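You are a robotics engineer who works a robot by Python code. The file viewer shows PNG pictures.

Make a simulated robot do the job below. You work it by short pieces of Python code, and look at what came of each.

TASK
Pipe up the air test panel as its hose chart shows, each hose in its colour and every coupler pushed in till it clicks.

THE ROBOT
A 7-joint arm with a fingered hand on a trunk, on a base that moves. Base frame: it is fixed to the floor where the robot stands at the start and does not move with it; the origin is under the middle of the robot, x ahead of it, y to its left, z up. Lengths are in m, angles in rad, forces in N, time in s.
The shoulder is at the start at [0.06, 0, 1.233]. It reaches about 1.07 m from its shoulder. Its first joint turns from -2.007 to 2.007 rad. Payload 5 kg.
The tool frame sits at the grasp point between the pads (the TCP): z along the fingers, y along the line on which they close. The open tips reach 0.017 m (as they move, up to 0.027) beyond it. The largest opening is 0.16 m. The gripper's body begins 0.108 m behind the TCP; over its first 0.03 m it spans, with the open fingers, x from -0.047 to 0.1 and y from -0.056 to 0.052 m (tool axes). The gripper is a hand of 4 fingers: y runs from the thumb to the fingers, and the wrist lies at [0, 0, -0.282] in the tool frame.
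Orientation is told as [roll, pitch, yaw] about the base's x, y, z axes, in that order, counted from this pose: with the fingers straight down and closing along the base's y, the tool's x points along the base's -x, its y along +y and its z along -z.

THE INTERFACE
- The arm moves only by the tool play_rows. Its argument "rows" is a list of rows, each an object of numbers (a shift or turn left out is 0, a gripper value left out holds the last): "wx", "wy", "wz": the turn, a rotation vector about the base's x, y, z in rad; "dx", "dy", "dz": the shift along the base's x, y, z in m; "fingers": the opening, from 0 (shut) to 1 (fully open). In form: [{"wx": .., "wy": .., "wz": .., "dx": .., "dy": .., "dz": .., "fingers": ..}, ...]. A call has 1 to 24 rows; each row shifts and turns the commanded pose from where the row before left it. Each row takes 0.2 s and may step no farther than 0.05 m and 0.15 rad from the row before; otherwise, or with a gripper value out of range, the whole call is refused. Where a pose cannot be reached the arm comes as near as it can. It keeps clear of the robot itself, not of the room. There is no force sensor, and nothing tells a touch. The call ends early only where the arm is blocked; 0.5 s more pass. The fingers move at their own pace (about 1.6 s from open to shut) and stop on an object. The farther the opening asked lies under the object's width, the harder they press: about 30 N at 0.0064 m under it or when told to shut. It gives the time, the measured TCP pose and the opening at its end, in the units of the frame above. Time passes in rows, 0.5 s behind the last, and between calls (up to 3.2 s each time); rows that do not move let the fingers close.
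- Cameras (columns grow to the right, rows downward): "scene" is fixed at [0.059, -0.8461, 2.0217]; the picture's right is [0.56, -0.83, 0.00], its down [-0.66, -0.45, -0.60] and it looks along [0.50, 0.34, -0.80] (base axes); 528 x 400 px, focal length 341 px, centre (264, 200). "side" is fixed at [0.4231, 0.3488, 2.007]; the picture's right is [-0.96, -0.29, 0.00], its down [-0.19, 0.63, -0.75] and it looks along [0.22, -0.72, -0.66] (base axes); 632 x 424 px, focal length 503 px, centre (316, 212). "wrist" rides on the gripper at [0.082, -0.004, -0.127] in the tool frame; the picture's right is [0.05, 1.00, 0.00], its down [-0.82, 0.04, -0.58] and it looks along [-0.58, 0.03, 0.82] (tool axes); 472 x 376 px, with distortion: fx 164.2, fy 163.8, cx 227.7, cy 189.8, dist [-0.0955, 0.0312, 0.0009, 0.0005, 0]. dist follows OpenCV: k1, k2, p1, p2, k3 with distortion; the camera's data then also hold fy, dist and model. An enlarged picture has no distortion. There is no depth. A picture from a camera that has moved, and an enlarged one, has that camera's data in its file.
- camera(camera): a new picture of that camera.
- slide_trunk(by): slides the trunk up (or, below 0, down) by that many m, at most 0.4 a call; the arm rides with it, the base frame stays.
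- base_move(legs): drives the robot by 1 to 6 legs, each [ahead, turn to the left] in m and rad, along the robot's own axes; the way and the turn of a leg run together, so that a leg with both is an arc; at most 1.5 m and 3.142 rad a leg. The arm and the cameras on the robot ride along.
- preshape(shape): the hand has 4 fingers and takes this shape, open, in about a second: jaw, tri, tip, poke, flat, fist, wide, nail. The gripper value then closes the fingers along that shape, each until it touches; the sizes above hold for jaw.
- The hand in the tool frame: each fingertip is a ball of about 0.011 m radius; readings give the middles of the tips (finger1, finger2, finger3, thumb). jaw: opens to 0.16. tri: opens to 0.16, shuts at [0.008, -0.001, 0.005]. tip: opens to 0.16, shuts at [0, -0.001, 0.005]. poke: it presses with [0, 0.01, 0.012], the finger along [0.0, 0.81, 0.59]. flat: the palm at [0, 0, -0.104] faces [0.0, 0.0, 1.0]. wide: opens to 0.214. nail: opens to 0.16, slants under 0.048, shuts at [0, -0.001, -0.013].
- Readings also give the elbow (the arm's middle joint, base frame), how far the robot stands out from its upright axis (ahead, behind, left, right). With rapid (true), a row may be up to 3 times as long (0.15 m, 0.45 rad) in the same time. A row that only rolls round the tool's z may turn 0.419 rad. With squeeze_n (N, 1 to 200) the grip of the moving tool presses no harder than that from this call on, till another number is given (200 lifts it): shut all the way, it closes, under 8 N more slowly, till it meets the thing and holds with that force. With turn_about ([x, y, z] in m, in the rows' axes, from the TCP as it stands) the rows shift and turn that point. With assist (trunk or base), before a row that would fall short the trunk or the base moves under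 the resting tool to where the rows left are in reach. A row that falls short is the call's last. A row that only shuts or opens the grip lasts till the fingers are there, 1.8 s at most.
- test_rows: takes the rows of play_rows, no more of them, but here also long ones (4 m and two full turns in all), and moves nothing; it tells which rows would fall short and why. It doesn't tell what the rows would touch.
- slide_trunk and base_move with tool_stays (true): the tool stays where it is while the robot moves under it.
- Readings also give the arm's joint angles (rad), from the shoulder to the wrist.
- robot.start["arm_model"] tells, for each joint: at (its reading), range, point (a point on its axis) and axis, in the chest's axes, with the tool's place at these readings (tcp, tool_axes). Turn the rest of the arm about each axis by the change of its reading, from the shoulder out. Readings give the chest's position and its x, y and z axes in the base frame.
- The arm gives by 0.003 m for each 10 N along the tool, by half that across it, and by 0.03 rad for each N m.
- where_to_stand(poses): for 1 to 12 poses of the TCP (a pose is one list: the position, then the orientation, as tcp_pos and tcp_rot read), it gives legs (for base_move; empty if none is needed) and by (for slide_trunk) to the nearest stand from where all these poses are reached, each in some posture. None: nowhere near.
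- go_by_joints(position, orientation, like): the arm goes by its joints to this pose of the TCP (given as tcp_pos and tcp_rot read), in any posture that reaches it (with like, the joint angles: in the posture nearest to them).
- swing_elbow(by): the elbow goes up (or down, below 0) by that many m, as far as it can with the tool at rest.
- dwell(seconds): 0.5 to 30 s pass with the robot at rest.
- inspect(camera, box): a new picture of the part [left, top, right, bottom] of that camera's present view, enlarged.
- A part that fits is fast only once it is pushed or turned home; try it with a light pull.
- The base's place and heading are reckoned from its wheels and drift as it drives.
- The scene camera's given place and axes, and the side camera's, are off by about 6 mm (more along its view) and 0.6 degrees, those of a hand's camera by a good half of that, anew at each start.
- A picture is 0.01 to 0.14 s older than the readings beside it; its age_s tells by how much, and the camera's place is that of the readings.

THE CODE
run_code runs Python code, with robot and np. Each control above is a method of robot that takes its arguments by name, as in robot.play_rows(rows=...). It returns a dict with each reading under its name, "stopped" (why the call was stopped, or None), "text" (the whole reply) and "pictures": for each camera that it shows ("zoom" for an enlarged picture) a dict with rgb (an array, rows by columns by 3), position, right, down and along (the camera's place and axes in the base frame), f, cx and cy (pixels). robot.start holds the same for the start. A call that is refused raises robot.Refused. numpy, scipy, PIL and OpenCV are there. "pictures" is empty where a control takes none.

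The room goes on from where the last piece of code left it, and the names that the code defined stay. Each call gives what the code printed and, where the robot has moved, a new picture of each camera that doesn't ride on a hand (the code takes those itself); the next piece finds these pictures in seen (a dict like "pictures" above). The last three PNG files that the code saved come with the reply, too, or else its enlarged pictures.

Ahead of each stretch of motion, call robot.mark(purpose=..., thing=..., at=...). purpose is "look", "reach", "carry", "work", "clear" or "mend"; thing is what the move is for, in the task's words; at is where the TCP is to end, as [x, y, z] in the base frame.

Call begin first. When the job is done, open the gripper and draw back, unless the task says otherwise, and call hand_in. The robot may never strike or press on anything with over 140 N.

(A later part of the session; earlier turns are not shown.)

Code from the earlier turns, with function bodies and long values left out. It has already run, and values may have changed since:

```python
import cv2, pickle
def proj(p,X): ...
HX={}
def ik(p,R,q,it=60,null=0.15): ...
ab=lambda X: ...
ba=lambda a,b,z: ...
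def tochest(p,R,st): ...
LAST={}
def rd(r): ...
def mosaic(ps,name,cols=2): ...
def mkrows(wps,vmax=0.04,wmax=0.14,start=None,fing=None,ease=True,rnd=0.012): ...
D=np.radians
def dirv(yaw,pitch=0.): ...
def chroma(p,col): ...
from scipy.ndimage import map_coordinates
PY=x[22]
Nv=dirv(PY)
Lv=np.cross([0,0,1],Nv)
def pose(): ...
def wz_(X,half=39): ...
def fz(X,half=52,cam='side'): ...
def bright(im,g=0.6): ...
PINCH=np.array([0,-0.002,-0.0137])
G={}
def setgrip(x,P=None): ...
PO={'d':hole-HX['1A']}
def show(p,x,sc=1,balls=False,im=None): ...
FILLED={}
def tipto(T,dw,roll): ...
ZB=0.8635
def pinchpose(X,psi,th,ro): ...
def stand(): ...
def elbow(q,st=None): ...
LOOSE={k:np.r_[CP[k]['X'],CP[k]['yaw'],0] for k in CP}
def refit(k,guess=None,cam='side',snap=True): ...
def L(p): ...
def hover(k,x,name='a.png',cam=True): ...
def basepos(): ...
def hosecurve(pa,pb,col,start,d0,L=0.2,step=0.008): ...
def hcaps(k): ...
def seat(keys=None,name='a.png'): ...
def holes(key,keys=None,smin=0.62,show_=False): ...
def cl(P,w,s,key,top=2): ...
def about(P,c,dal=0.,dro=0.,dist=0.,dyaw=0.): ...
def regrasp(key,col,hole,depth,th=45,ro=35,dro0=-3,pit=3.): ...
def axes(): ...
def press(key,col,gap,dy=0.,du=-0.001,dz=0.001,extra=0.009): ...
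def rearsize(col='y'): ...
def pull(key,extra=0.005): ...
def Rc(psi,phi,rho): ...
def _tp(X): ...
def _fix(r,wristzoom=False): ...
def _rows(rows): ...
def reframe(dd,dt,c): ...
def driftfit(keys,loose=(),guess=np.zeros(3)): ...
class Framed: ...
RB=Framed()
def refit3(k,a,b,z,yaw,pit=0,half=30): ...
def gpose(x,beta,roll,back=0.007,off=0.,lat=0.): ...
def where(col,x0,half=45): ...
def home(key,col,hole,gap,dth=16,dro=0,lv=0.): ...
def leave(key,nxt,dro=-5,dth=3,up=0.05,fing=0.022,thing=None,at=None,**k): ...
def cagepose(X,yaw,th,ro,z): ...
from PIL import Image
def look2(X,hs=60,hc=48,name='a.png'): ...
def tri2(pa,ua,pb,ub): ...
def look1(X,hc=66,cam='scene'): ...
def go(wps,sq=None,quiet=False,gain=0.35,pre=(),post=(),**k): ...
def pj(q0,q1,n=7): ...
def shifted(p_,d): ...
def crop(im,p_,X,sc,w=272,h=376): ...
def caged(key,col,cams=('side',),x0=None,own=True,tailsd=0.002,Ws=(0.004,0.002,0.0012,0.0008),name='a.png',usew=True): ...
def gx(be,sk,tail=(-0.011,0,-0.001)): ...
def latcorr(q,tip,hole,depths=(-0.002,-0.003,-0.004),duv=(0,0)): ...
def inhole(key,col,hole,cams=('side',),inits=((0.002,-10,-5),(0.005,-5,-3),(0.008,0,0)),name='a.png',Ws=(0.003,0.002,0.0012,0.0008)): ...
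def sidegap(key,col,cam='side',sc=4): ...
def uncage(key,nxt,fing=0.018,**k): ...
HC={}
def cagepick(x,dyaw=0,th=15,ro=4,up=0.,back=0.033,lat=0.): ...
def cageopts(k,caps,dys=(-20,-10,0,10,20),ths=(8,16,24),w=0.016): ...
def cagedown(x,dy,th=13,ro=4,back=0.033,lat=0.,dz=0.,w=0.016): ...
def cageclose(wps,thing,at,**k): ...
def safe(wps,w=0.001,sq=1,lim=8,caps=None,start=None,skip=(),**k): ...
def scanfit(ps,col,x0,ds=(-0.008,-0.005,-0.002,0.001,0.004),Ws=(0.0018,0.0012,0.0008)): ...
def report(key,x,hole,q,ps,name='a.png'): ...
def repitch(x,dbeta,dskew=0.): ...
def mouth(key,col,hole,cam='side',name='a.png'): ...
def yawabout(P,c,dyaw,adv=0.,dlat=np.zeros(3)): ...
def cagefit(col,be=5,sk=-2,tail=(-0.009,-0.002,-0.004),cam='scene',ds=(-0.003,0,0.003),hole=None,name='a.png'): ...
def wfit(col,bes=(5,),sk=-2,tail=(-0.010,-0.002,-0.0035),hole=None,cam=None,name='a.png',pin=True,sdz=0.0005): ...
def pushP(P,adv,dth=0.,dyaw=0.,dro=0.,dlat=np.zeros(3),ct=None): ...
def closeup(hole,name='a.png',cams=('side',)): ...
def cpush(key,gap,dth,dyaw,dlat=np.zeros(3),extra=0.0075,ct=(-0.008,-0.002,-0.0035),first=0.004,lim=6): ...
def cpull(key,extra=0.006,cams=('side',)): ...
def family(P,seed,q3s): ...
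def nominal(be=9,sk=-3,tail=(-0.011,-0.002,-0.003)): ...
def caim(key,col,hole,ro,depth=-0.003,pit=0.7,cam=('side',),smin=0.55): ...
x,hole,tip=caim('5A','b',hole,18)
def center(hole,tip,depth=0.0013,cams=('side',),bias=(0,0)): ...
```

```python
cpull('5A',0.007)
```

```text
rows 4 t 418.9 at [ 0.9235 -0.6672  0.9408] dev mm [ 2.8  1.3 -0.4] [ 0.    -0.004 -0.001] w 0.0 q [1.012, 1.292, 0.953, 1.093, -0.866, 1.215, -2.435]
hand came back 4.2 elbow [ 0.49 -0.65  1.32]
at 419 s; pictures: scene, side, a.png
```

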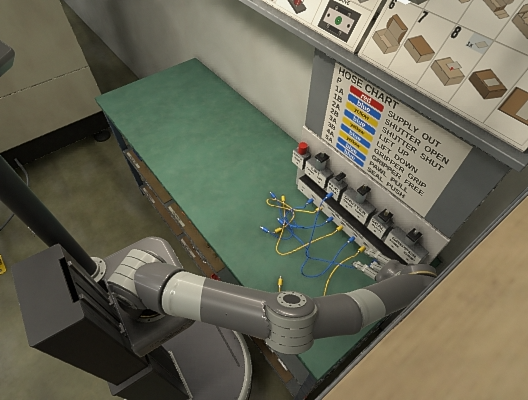

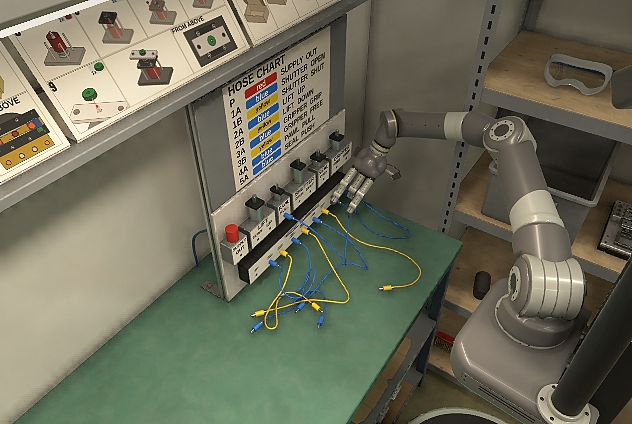

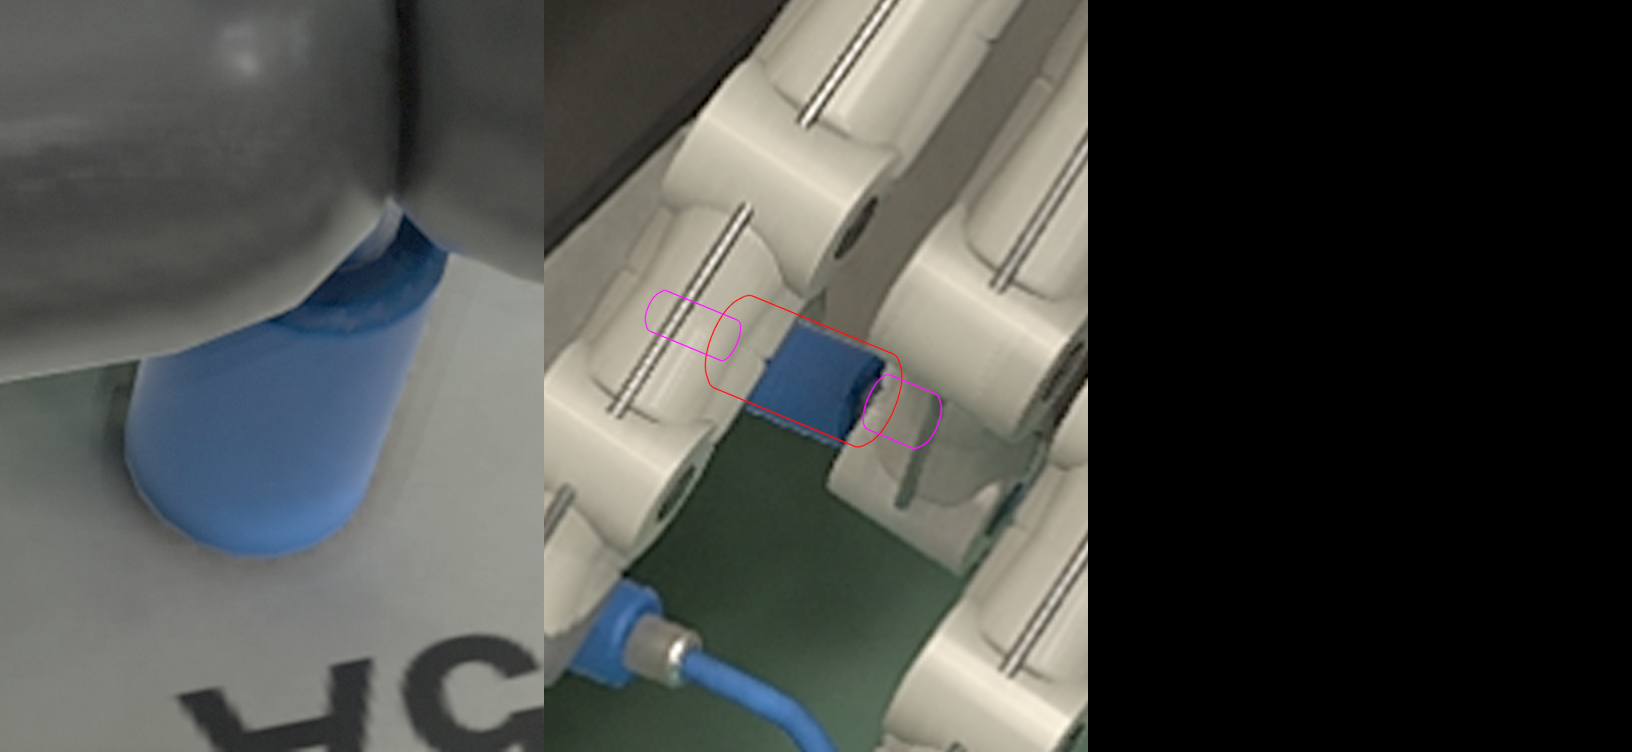

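```python
FILLED['5A']='b'
W=[pinchpose(ba(0.865,-0.67,0.995),4,14,8)]
uncage('5A',W,fing=0.016,vmax=0.025);print('elbow',np.round(ab(np.array(LAST['elbow'])),2))
seat(['5A'],'c.png');look2(ba(0.84,-0.64,0.9),52,44)
r=RB.camera(camera='wrist');Image.fromarray(cv2.resize(bright(r['pictures']['wrist']['rgb'],.7),None,fx=2,fy=2,interpolation=cv2.INTER_CUBIC)).save('b.png')
```

```text
clear 10 [(25.3, 0, 'palm', 'gripper'), (33.5, 0, 'front', 'terminal'), (33.6, 0, 'finger', '4A'), (35.2, 1, 'front', 'gripper')]
6 rows: every row is in reach
rows 8 t 421.2 at [ 0.8684 -0.6658  0.9818] dev mm [ 1.   0.3 -1. ] [-0.002 -0.001 -0.002] w 0.0168 q [1.107, 1.038, 0.918, 1.449, -0.93, 1.037, -2.129]
elbow [ 0.45 -0.64  1.41]
5A [(-0.8, 49, 0.31), None, (-0.8, 49, 0.31)]
at 421 s; pictures: scene, side, c.png, a.png, b.png
```

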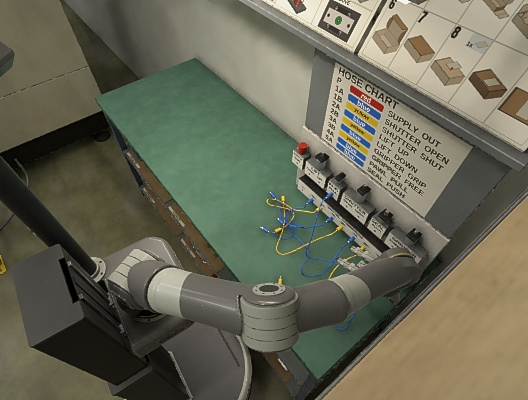

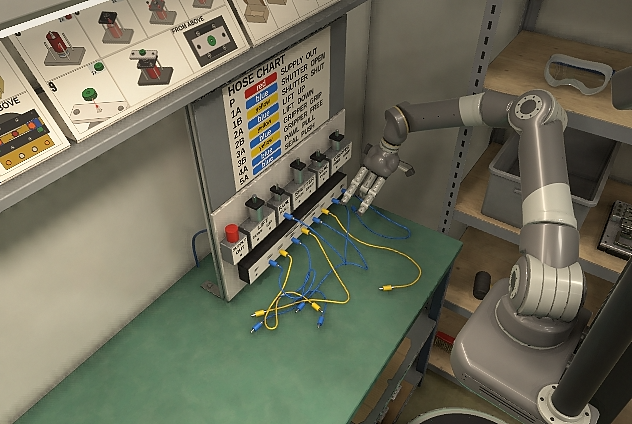

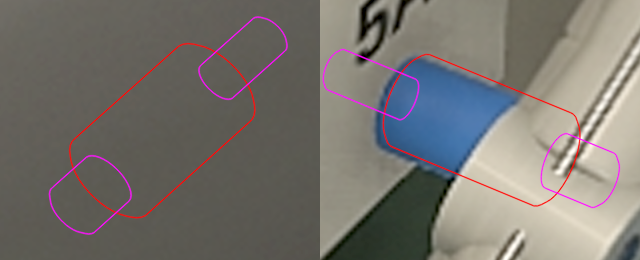

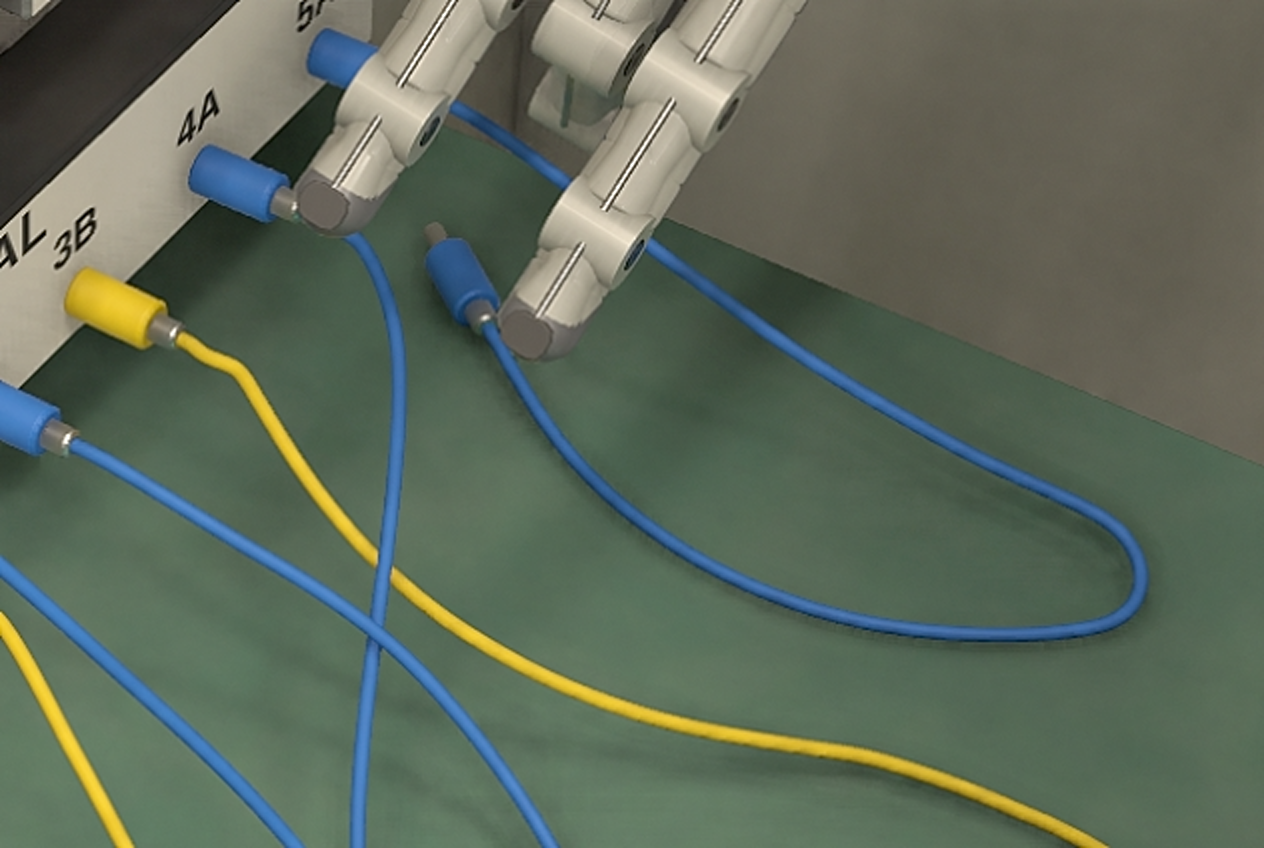

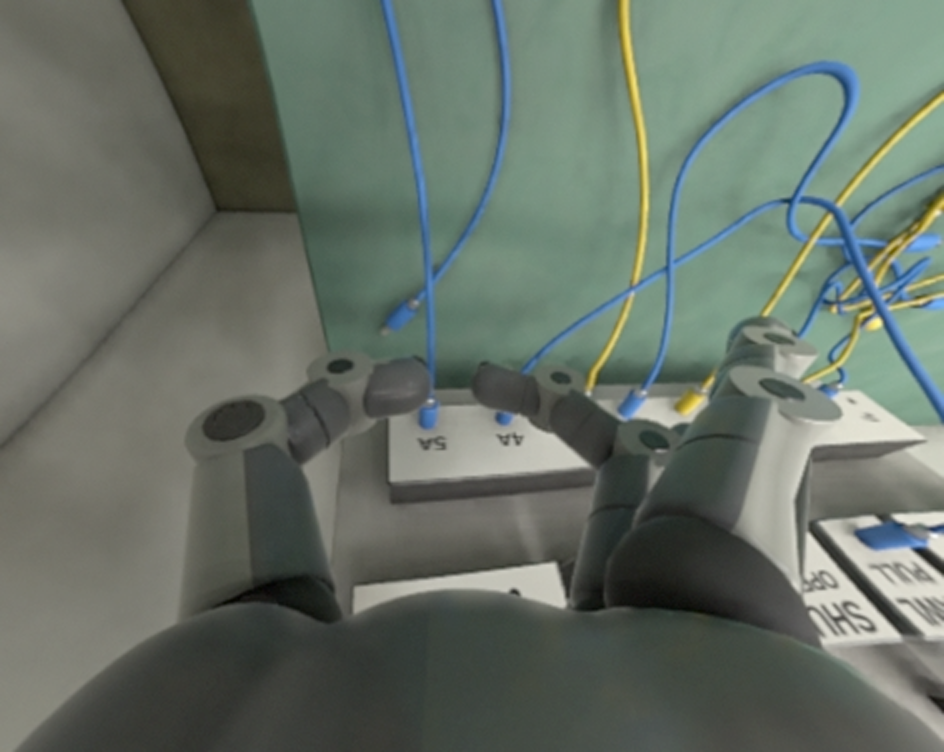

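```python
refit('B5a',(0.925,-0.675,-38))
pa=fz(ba(0.82,-0.60,0.9),70);pw=shifted(wz_(ba(0.83,-0.61,0.88),150),-PO['d'])
x=LOOSE['B5a'];d=dirv(x[3])
def flatcurve(p_,col,start,d0,L=0.2,step=0.006):
    g=cv2.GaussianBlur(np.clip(chroma(p_,col)-(0.1 if col=='b' else 0.2),0,None).astype(np.float32),(0,0),2.0);beams=[(0,[start],np.arctan2(d0[1],d0[0]))]
    for i in range(int(L/step)):
        nb=[]
        for sc,pts,an in beams:
            for u in np.linspace(-.36,.36,9):
                X=pts[-1]+step*dirv(an+u);X[2]=max(ZB+0.002,X[2]-0.0008);uv=proj(p_,X);nb.append((sc+min(map_coordinates(g,[[uv[1]],[uv[0]]],order=1)[0],.3)-0.3*u*u,pts+[X],an+u))
        nb.sort(key=lambda t:-t[0]);beams=nb[:30]
    return np.array(beams[0][1])
C5=flatcurve(pa,'b',x[:3]-0.022*d,-d,0.2);print(np.round([ab(X) for X in C5[::3]],3).tolist())
HC['5A']=hosecurve(pa,pw,'b',HX['5A']-0.034*Nv,-Nv+[0,0,-0.2],L=0.18);HC['4A']=hosecurve(pa,pw,'b',HX['4A']-0.034*Nv,-Nv+[0,0,-0.2]+0.2*Lv,L=0.2);HC['3A']=hosecurve(pa,pw,'b',HX['3A']-0.034*Nv,-Nv,L=0.2);HC['3B']=hosecurve(pa,pw,'y',HX['3B']-0.034*Nv,-Nv+[0,0,-0.2],L=0.2)
for k in('3A','3B','4A','5A'): print(k,np.round([ab(X) for X in HC[k][::4]],3).tolist())
o=[]
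for p_ in(pa,pw):
    im=bright(p_['rgb'],.7).copy()
    for C in [C5]+[HC[k] for k in('3A','3B','4A','5A')]: cv2.polylines(im,[(proj(p_,C)*16).astype(np.int32)],False,(255,0,0),1,cv2.LINE_AA,4)
    o.append(im[:376])
Image.fromarray(np.hstack(o)).save('a.png')
```

```text
B5a side [ 0.9271 -0.686 ] -38.5 77 0.19
[[0.91, -0.672, 0.871], [0.895, -0.662, 0.868], [0.88, -0.653, 0.866], [0.864, -0.644, 0.866], [0.848, -0.637, 0.866], [0.83, -0.632, 0.866], [0.813, -0.629, 0.866], [0.795, -0.629, 0.866], [0.777, -0.631, 0.866], [0.76, -0.637, 0.866], [0.744, -0.646, 0.866], [0.729, -0.656, 0.866]]
3A [[0.932, -0.5, 0.948], [0.901, -0.501, 0.94], [0.872, -0.507, 0.928], [0.846, -0.513, 0.912], [0.821, -0.514, 0.892], [0.796, -0.509, 0.873], [0.77, -0.492, 0.866]]
3B [[0.932, -0.55, 0.948], [0.904, -0.544, 0.936], [0.876, -0.536, 0.922], [0.848, -0.534, 0.908], [0.819, -0.541, 0.896], [0.791, -0.552, 0.886], [0.765, -0.569, 0.878]]
4A [[0.932, -0.61, 0.948], [0.903, -0.6, 0.942], [0.884, -0.576, 0.933], [0.869, -0.549, 0.923], [0.856, -0.522, 0.914], [0.843, -0.494, 0.904], [0.828, -0.468, 0.894]]
5A [[0.932, -0.67, 0.948], [0.901, -0.67, 0.941], [0.871, -0.672, 0.93], [0.843, -0.674, 0.916], [0.814, -0.679, 0.902], [0.786, -0.686, 0.889]]
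at 421 s; pictures: a.png
```

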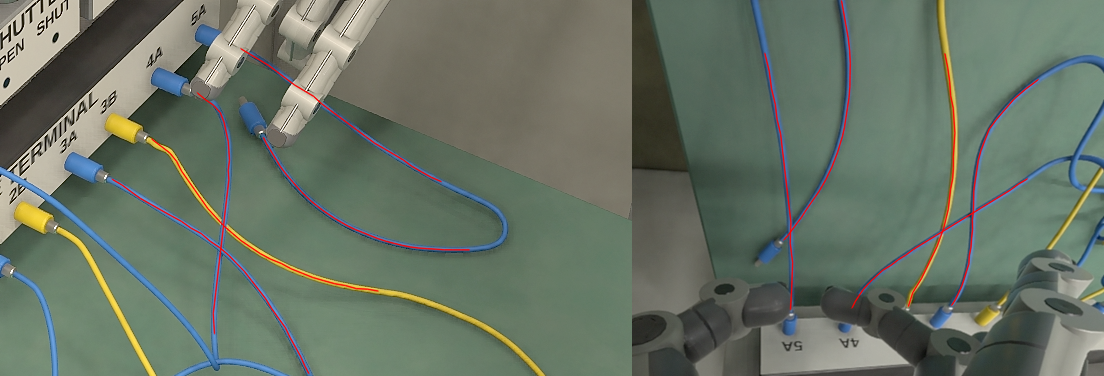

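```python
def elbowpath(wps,start=None):
    q=np.array(LAST['joint angles']);_,ps=mkrows([w[:2] for w in wps],start=start or pose(),vmax=0.03,wmax=0.1,ease=False);E=[]
    for p,R in ps: q,e=ik(*tochest(p,R,stand()),q,it=14,null=0.05);E.append(elbow(q))
    E=np.array(E);print('elbow b min',round(E[:,1].min(),3),'end',np.round(E[-1],2));return E
X1=ba(0.792,-0.6285,0)+PO['d']*[1,1,0]
W=[cagepose(X1,0,10,4,0.96),cagepose(X1,0,10,4,0.90)+(0.02,)];W2=[cagepose(X1,0,10,4,0.8745),pinchpose(ba(0.685,-0.615,0.905),0,8,4)]
elbowpath(W+W2)
RB.mark(purpose='reach',thing='blue hose from 5A, to draw its coupler into the open',at=L(W2[0][0]))
if safe(W+W2,w=0.012,sq=0,skip=('thumb','finger','rear','front'),vmax=0.025):
    go(W,vmax=0.025,fing=0.012,post=[{}]);print('elbow',np.round(ab(np.array(LAST['elbow'])),2))
    q=wz_(np.r_[X1[:2],0.865],60);im=bright(cv2.resize(q['rgb'],None,fx=2,fy=2,interpolation=cv2.INTER_CUBIC),.6)
    for db in(-0.004,0,0.004): cv2.circle(im,tuple((proj(q,np.r_[X1[:2],0.8637]+db*Lv)*2).astype(int)),3,(255,0,0),-1)
    Image.fromarray(im).save('a.png')
```

```text
elbow b min -0.634 end [ 0.39 -0.62  1.47]
clear 37 [(73.4, 0, 'thumb', '5A'), (76.2, 0, 'front', '3B'), (77.9, 0, 'front', 'seal'), (83.1, 2, 'front', '3A')]
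track [ 1.22  0.83  0.72  2.04 -0.98  0.58 -1.75] (np.float64(0.0), np.float64(0.52), np.float64(0.11))
14 rows: every row is in reach
rows 10 t 423.4 at [ 0.7953 -0.6252  0.8864] dev mm [-0.3  1.5 -0.9] [0.002 0.003 0.006] w 0.0112 q [1.079, 0.991, 0.75, 1.754, -1.011, 0.721, -1.775]
elbow [ 0.45 -0.63  1.42]
at 423 s; pictures: scene, side, a.png
```

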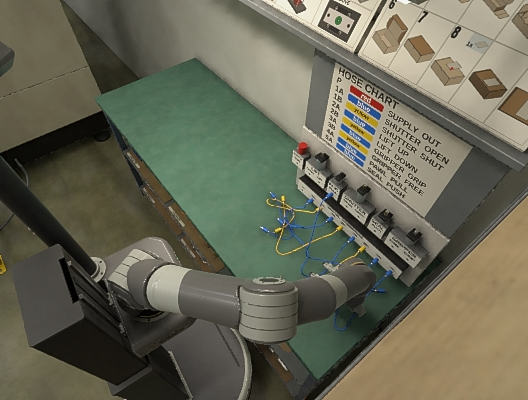

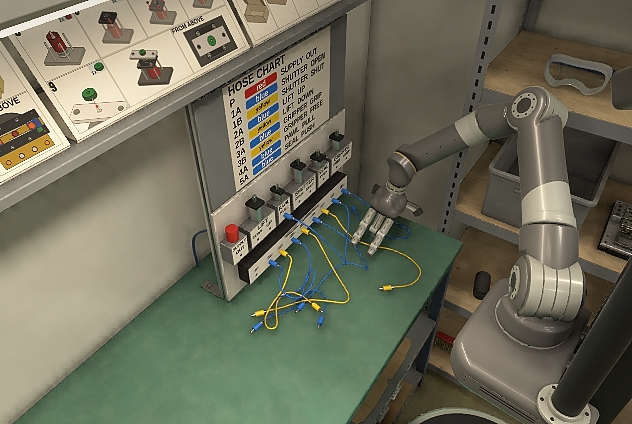

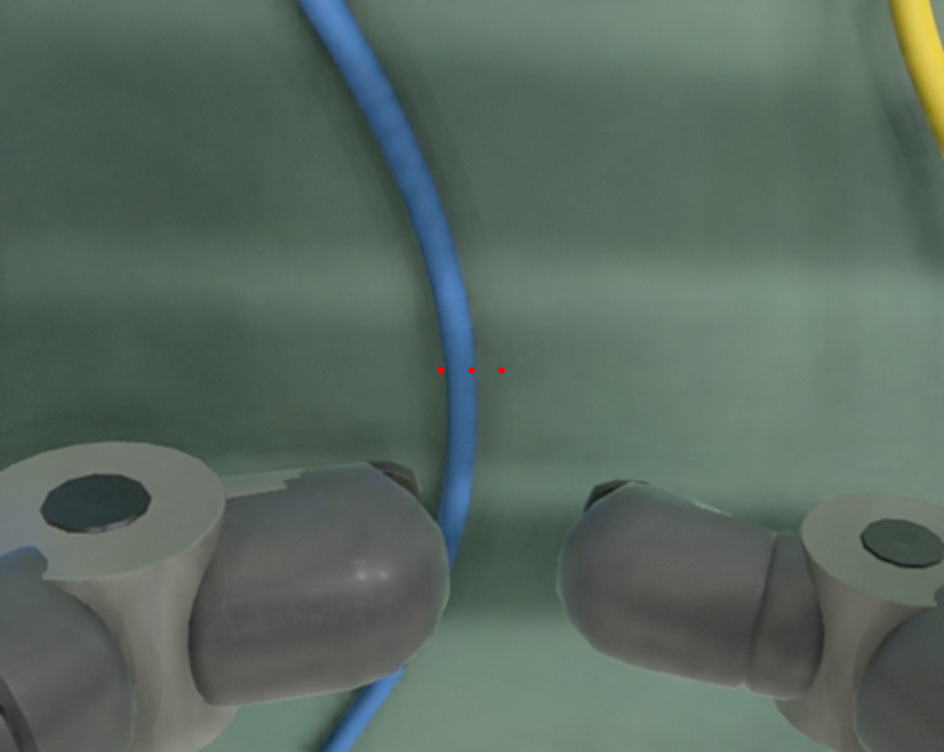

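```python
X1=X1-0.0015*Lv
go([cagepose(X1,0,10,4,0.885)+(0.012,),cagepose(X1,0,10,4,0.874)+(0.006,)],gain=0,post=[{}]);print(LAST['fingertips'])
p,R=pose();rd(RB.play_rows(rows=[dict(fingers=0.0)],squeeze_n=8))
RB.mark(purpose='work',thing='blue hose from 5A: draw its coupler into the open',at=L(W2[1][0]))
go([(p+[0,0,0.022]-0.006*Nv,R,0.008)],sq=12,gain=0.2)
p,R=pose();q=wz_(p+R@PINCH,70);Image.fromarray(cv2.resize(bright(q['rgb'],.6),None,fx=2,fy=2,interpolation=cv2.INTER_CUBIC)).save('a.png');print(LAST['fingertips'])
```

```text
rows 6 t 424.8 at [ 0.7954 -0.6273  0.8607] dev mm [0.4 1.5 0.4] [ 0.001  0.    -0.005] w 0.0121 q [1.065, 1.04, 0.73, 1.737, -1.051, 0.689, -1.733]
[[0.03, 0.1235, -0.014], [0.0002, 0.0169, -0.0124], [-0.0306, 0.1203, -0.0125], [0.0002, -0.019, -0.0139]]
rows 5 t 427.4 at [ 0.7893 -0.6272  0.883 ] dev mm [-0.2  0.4  1.5] [ 0.001  0.001 -0.004] w 0.0001 q [1.094, 0.991, 0.757, 1.768, -1.028, 0.714, -1.758]
[[0.0303, 0.1054, -0.0002], [-0.0002, 0.0074, -0.0094], [-0.0303, 0.1044, -0.0004], [-0.0001, -0.0108, -0.0126]]
at 428 s; pictures: scene, side, a.png
```

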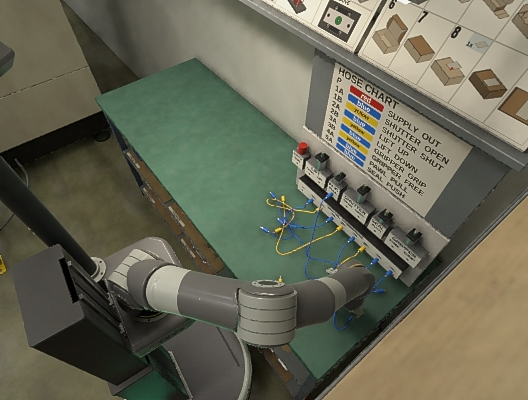

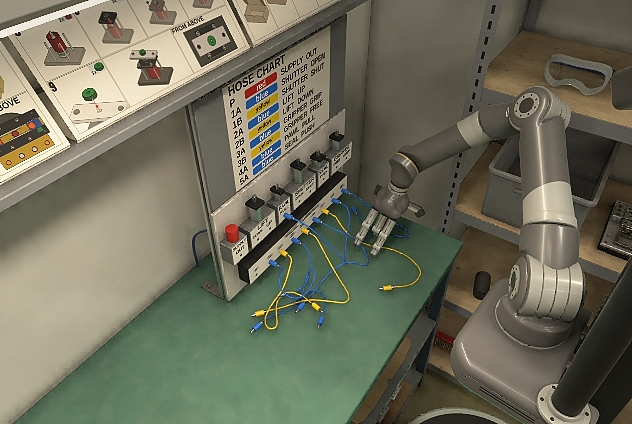

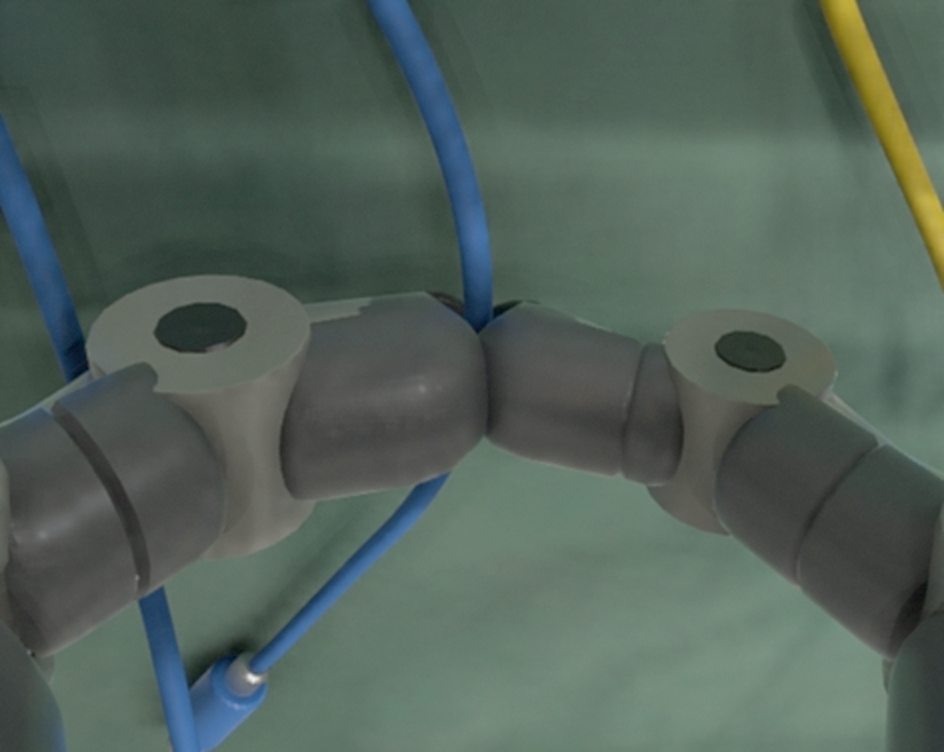

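```python
W=[pinchpose(ba(0.76,-0.615,0.912),-8,8,6),pinchpose(ba(0.68,-0.578,0.905),-18,6,6)]
elbowpath(W)
if safe(W,vmax=0.02,sq=0.6,lim=5):
    go(W,vmax=0.02,post=[{}])
    look2(ba(0.78,-0.61,0.88),52,44)
    r=RB.camera(camera='wrist');Image.fromarray(cv2.resize(bright(r['pictures']['wrist']['rgb'],.7),None,fx=2,fy=2,interpolation=cv2.INTER_CUBIC)).save('b.png')
```

```text
elbow b min -0.627 end [ 0.41 -0.59  1.49]
clear 16 [(22.2, 0, 'rear', 'bench'), (25.7, 0, 'thumb', 'bench'), (27.4, 0, 'finger', 'bench')]
track [ 1.13  0.77  0.65  2.12 -0.92  0.49 -1.35] (np.float64(0.0), np.float64(0.44), np.float64(0.09))
8 rows: every row is in reach
rows 9 t 429.8 at [ 0.6821 -0.5748  0.8919] dev mm [-0.8  1.   0.7] [ 0.002  0.002 -0.   ] w 0.0001 q [1.161, 0.782, 0.696, 2.131, -0.984, 0.515, -1.314]
at 430 s; pictures: scene, side, a.png, b.png
```

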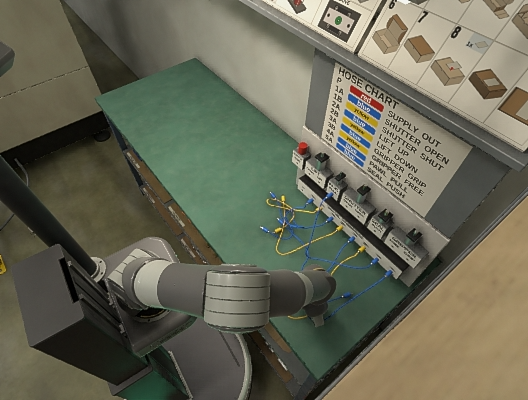

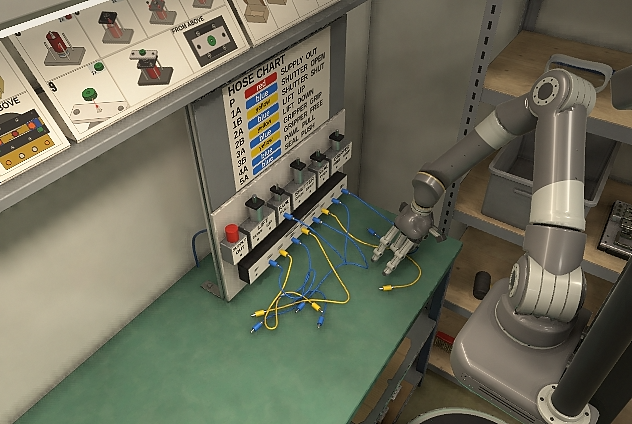

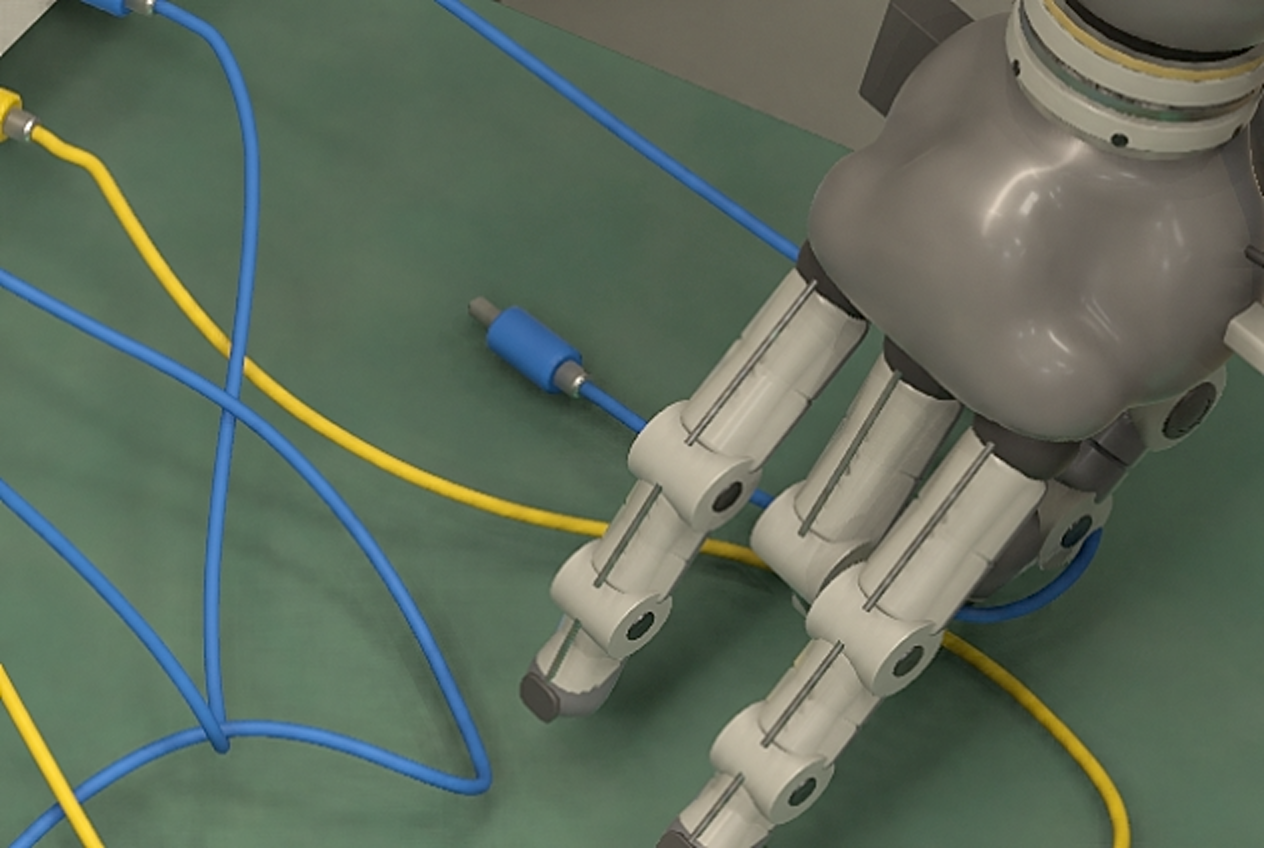

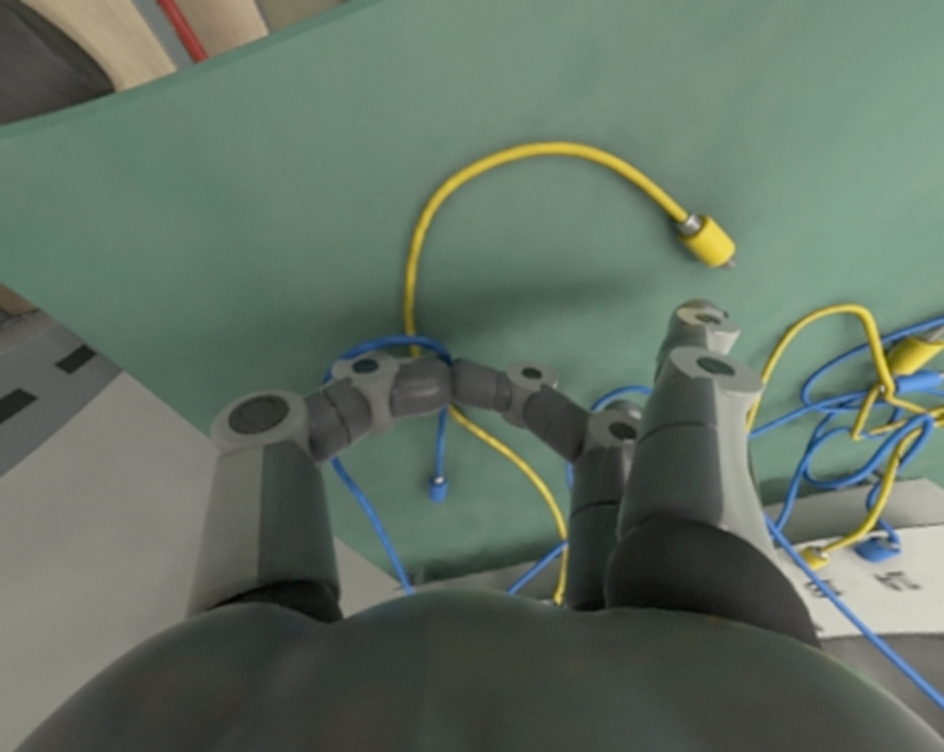

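```python
refit('B5a',(0.815,-0.63,-20));x=LOOSE['B5a'].copy();x[:3]+=PO['d']
p,R=pose();go([(p+[0,0,-0.014]+0.004*Nv-0.003*Lv,R,0.008)],gain=0,ease=False,quiet=True)
RB.mark(purpose='reach',thing='blue hose for SEAL PUSH',at=L(cagepick(x,0,12,4,back=0.031)[0]))
p,R=pose();W=[(p+[0,0,0.03],R,0.014),cagepick(x,5,12,4,0.055,0.06),cagepick(x,5,12,4,0.05,0.031)+(0.015,)]
if safe(W,w=0.016,sq=0,lim=5,vmax=0.022):
    go(W,pre=[dict(fingers=0.1),{}],fing=0.016,sq=30,vmax=0.022,post=[{}])
    refit('B5a');x=LOOSE['B5a'].copy();x[:3]+=PO['d'];x,im=hover('B5a',x);q=wz_(x[:3]-0.03*Nv,120);mosaic([im,bright(q['rgb'],.6)],'a.png',2)
```

```text
B5a side [ 0.8213 -0.6226] -19.2 77 0.34
clear 19 [(23.7, 0, 'thumb', 'bench'), (27.7, 0, 'finger', 'bench'), (38.5, 0, 'rear', 'bench')]
track [ 1.02  0.87  0.69  1.85 -0.95  0.59 -1.43] (np.float64(0.0), np.float64(0.45), np.float64(0.1))
10 rows: every row is in reach
rows 13 t 434.3 at [ 0.7968 -0.6112  0.9111] dev mm [ 0.8 -2.2 -0.4] [-0.001  0.001 -0.003] w 0.016 q [1.035, 0.874, 0.705, 1.854, -0.986, 0.6, -1.407]
B5a side [ 0.8513 -0.6127] -5.3 79 0.34
hover fit [ 0.8509 -0.6129  0.8695] -6.6 62 0.51 shift [-1.3 -0.   0.4]
at 434 s; pictures: scene, side, a.png
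```

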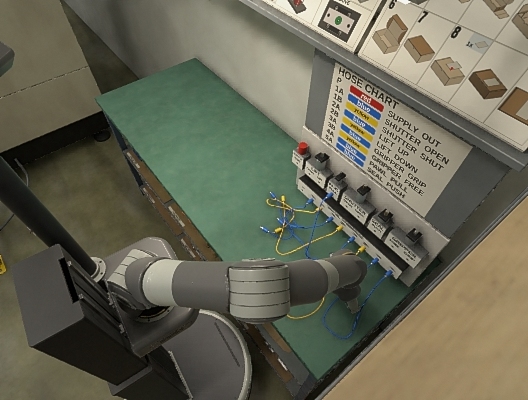

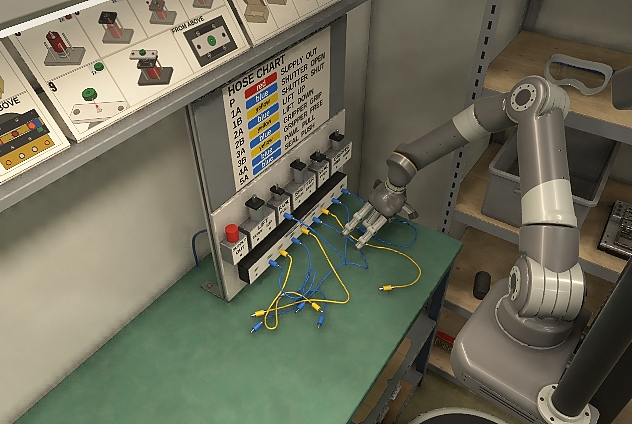

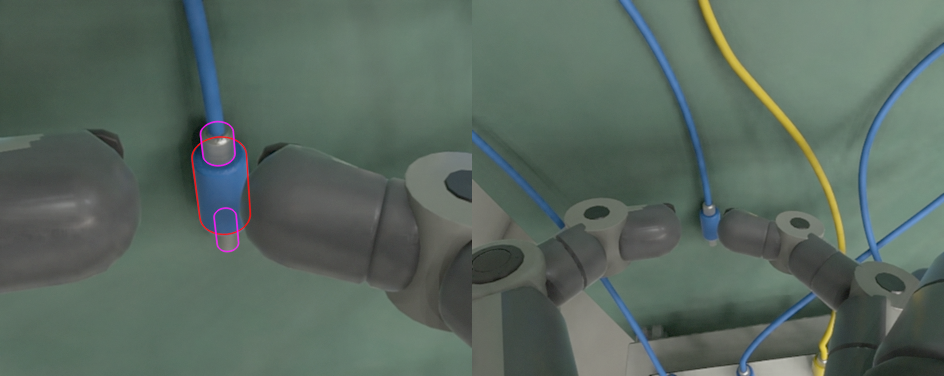

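```python
go([cagepick(x,16,12,4,0.04,0.031)+(0.015,),cagepick(x,16,12,4,0.014,0.031)+(0.014,),cagepick(x,16,12,4,0,0.031)+(0.006,)],gain=0,post=[{}])
p,R=pose();q=wz_(p+R@PINCH,55);print(LAST['fingertips'])
Image.fromarray(cv2.resize(bright(show(q,x),.6),None,fx=2,fy=2,interpolation=cv2.INTER_CUBIC)).save('a.png')
```

```text
rows 10 t 436.5 at [ 0.8225 -0.606   0.8613] dev mm [ 0.5 -0.3 -0.4] [ 0.002 -0.002 -0.002] w 0.016 q [1.049, 1.084, 0.777, 1.696, -1.066, 0.714, -1.883]
[[0.0302, 0.1238, -0.0145], [0.0005, 0.0189, -0.0126], [-0.0304, 0.1246, -0.0151], [-0.0003, -0.0216, -0.0147]]
at 437 s; pictures: scene, side, a.png
```

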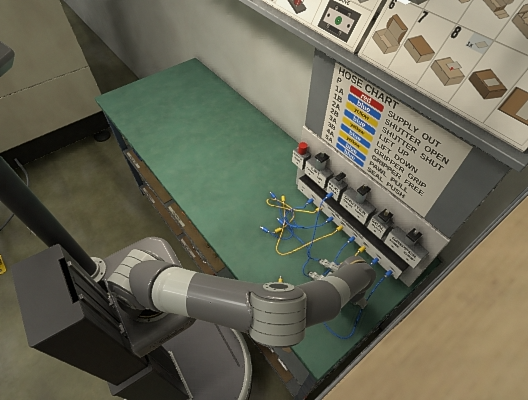

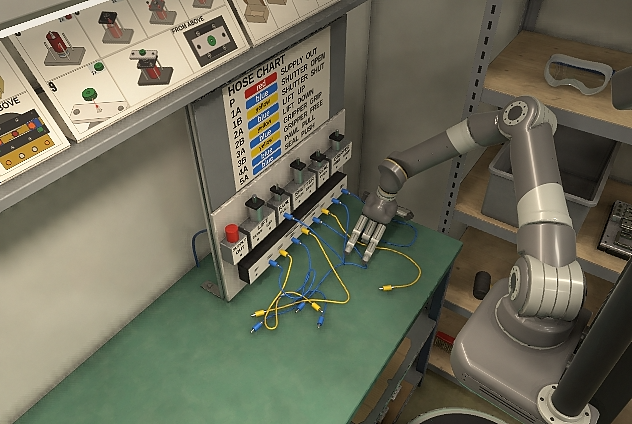

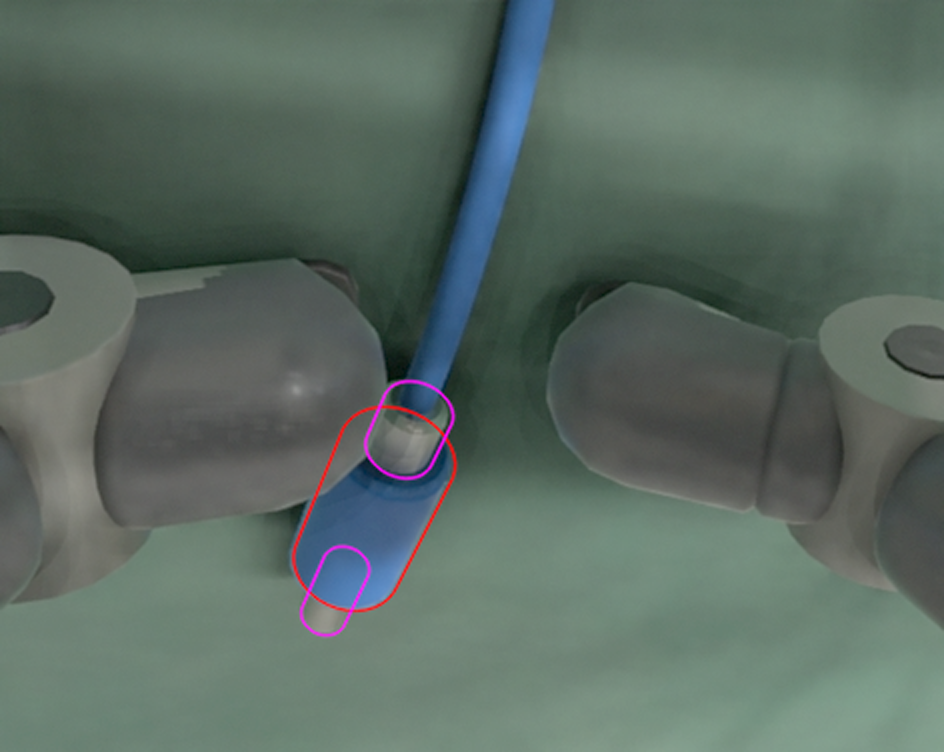

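```python
nominal(10,-3);p,R=pose()
W=[(p+[0,0,0.014],R,0.007),pinchpose(ba(0.815,-0.607,0.96),8,12,8)+(0.02,),pinchpose(ba(0.835,-0.58,1.06),4,12,13),tipto(HX['PUSH']+PO['d']-0.018*Nv,dirv(PY,D(1.5)),D(14))+(0.014,)]
elbowpath(W)
if safe(W,vmax=0.028,skip=('thumb','finger','rear','front')):
    cageclose(W,'blue hose to socket SEAL PUSH',W[-1][0],vmax=0.028,post=[{}]);print('elbow',np.round(ab(np.array(LAST['elbow'])),2))
    hole=holes('PUSH','self');x,tip=wfit('b',(4,9,14,19),hole=hole,cam=('side',),tail=(-0.011,-0.002,-0.003),sdz=0.0002)
```

```text
elbow b min -0.637 end [ 0.46 -0.6   1.45]
clear 32 [(38.0, 31, 'front', 'shutter'), (41.1, 31, 'front', 'cs'), (51.6, 31, 'palm', 'cse'), (59.0, 30, 'palm', 'cg')]
track [ 1.02  0.93  1.    1.47 -0.84  1.17 -2.05] (np.float64(0.0), np.float64(0.79), np.float64(0.08))
16 rows: every row is in reach
rows 17 t 441.5 at [ 0.8953 -0.5544  1.0597] dev mm [ 1.3  1.2 -1.7] [-0.003 -0.007 -0.002] w 0.0 q [1.028, 0.93, 1.011, 1.485, -0.846, 1.159, -2.03]
[[0.031, 0.0938, 0.0043], [-0.0004, 0.008, -0.0096], [-0.0301, 0.0991, 0.0031], [0.0001, -0.0123, -0.0132]]
elbow [ 0.46 -0.6   1.45]
holes [('OPEN', 0.29), ('SHUT', 0.29), ('FREE', 0.17), ('GRIP', 0.67), ('PUSH', 0.99)] err 0.01 off [ 1.2  0.5 -1. ]
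4 -> 4.1 {'s': (48, 0.5), 'p': (11, 2.1), 't': (2, 1.0)}
9 -> 12.6 {'s': (51, 0.3), 'p': (24, 0.4), 't': (1, 2.7)}
14 -> 12.5 {'s': (51, 0.4), 'p': (24, 0.3), 't': (5, 4.0)}
19 -> 17.4 {'s': (54, 0.5), 'p': (5, 0.7), 't': (2, 1.8)}
tail [-11.1  -1.9  -3. ] beta 12.5 skew -0.7 | yaw 2.8 pitch -0.3 tip from hole [-17.9   1.8  -2.2]
at 442 s; pictures: scene, side, a.png
```

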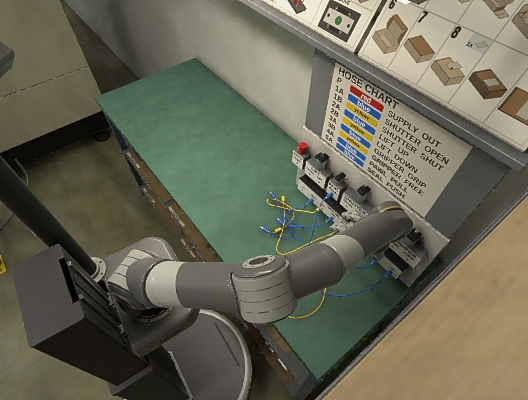

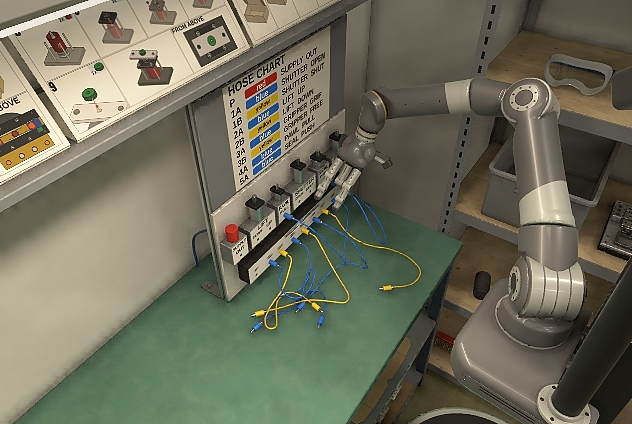

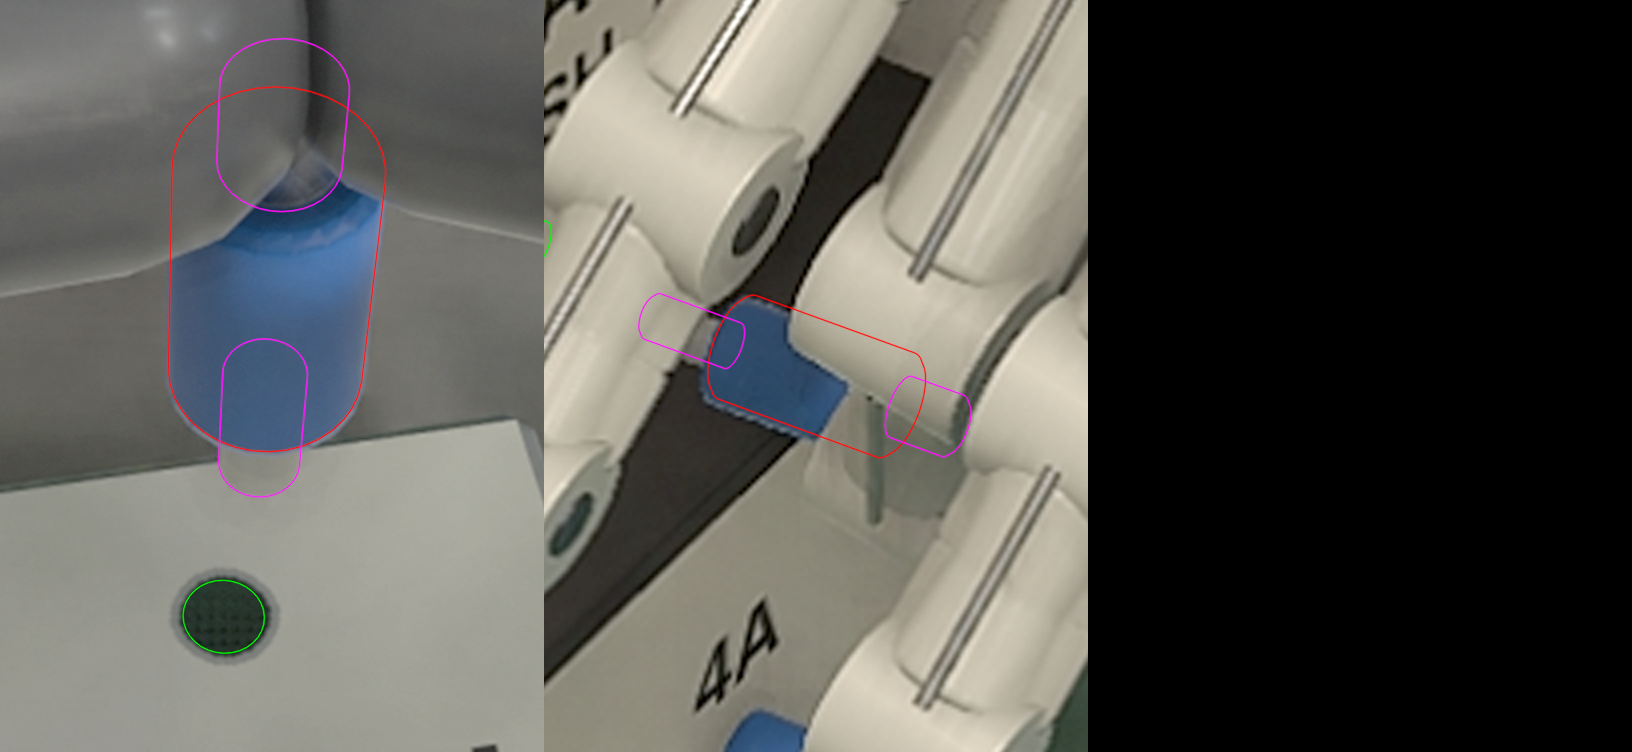

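```python
setgrip(x);x,hole,tip=caim('PUSH','b',hole,14)
```

```text
[(18.7, 'front', 'shutter'), (22.9, 'front', 'cs')]
rows 5 t 442.8 at [ 0.9103 -0.5535  1.0609] dev mm [1.3 1.8 1.5] [ 0.001  0.002 -0.002] w 0.0 q [0.998, 0.935, 0.998, 1.454, -0.84, 1.143, -1.974]
holes [('OPEN', 0.37), ('SHUT', 0.17), ('FREE', 0.18), ('GRIP', 0.91), ('PUSH', 0.45)] err 0.01 off [ 0.2 -0.4 -1.7]
12.52949654775402 -> 11.8 {'s': (52, 0.6), 'p': (28, 0.1), 't': (1, 1.1)}
tail [-10.5  -1.7  -3.2] beta 11.8 skew -1.2 | yaw -0.7 pitch 1.3 tip from hole [-2.6  0.5  1.2]
at 443 s; pictures: scene, side, a.png
```

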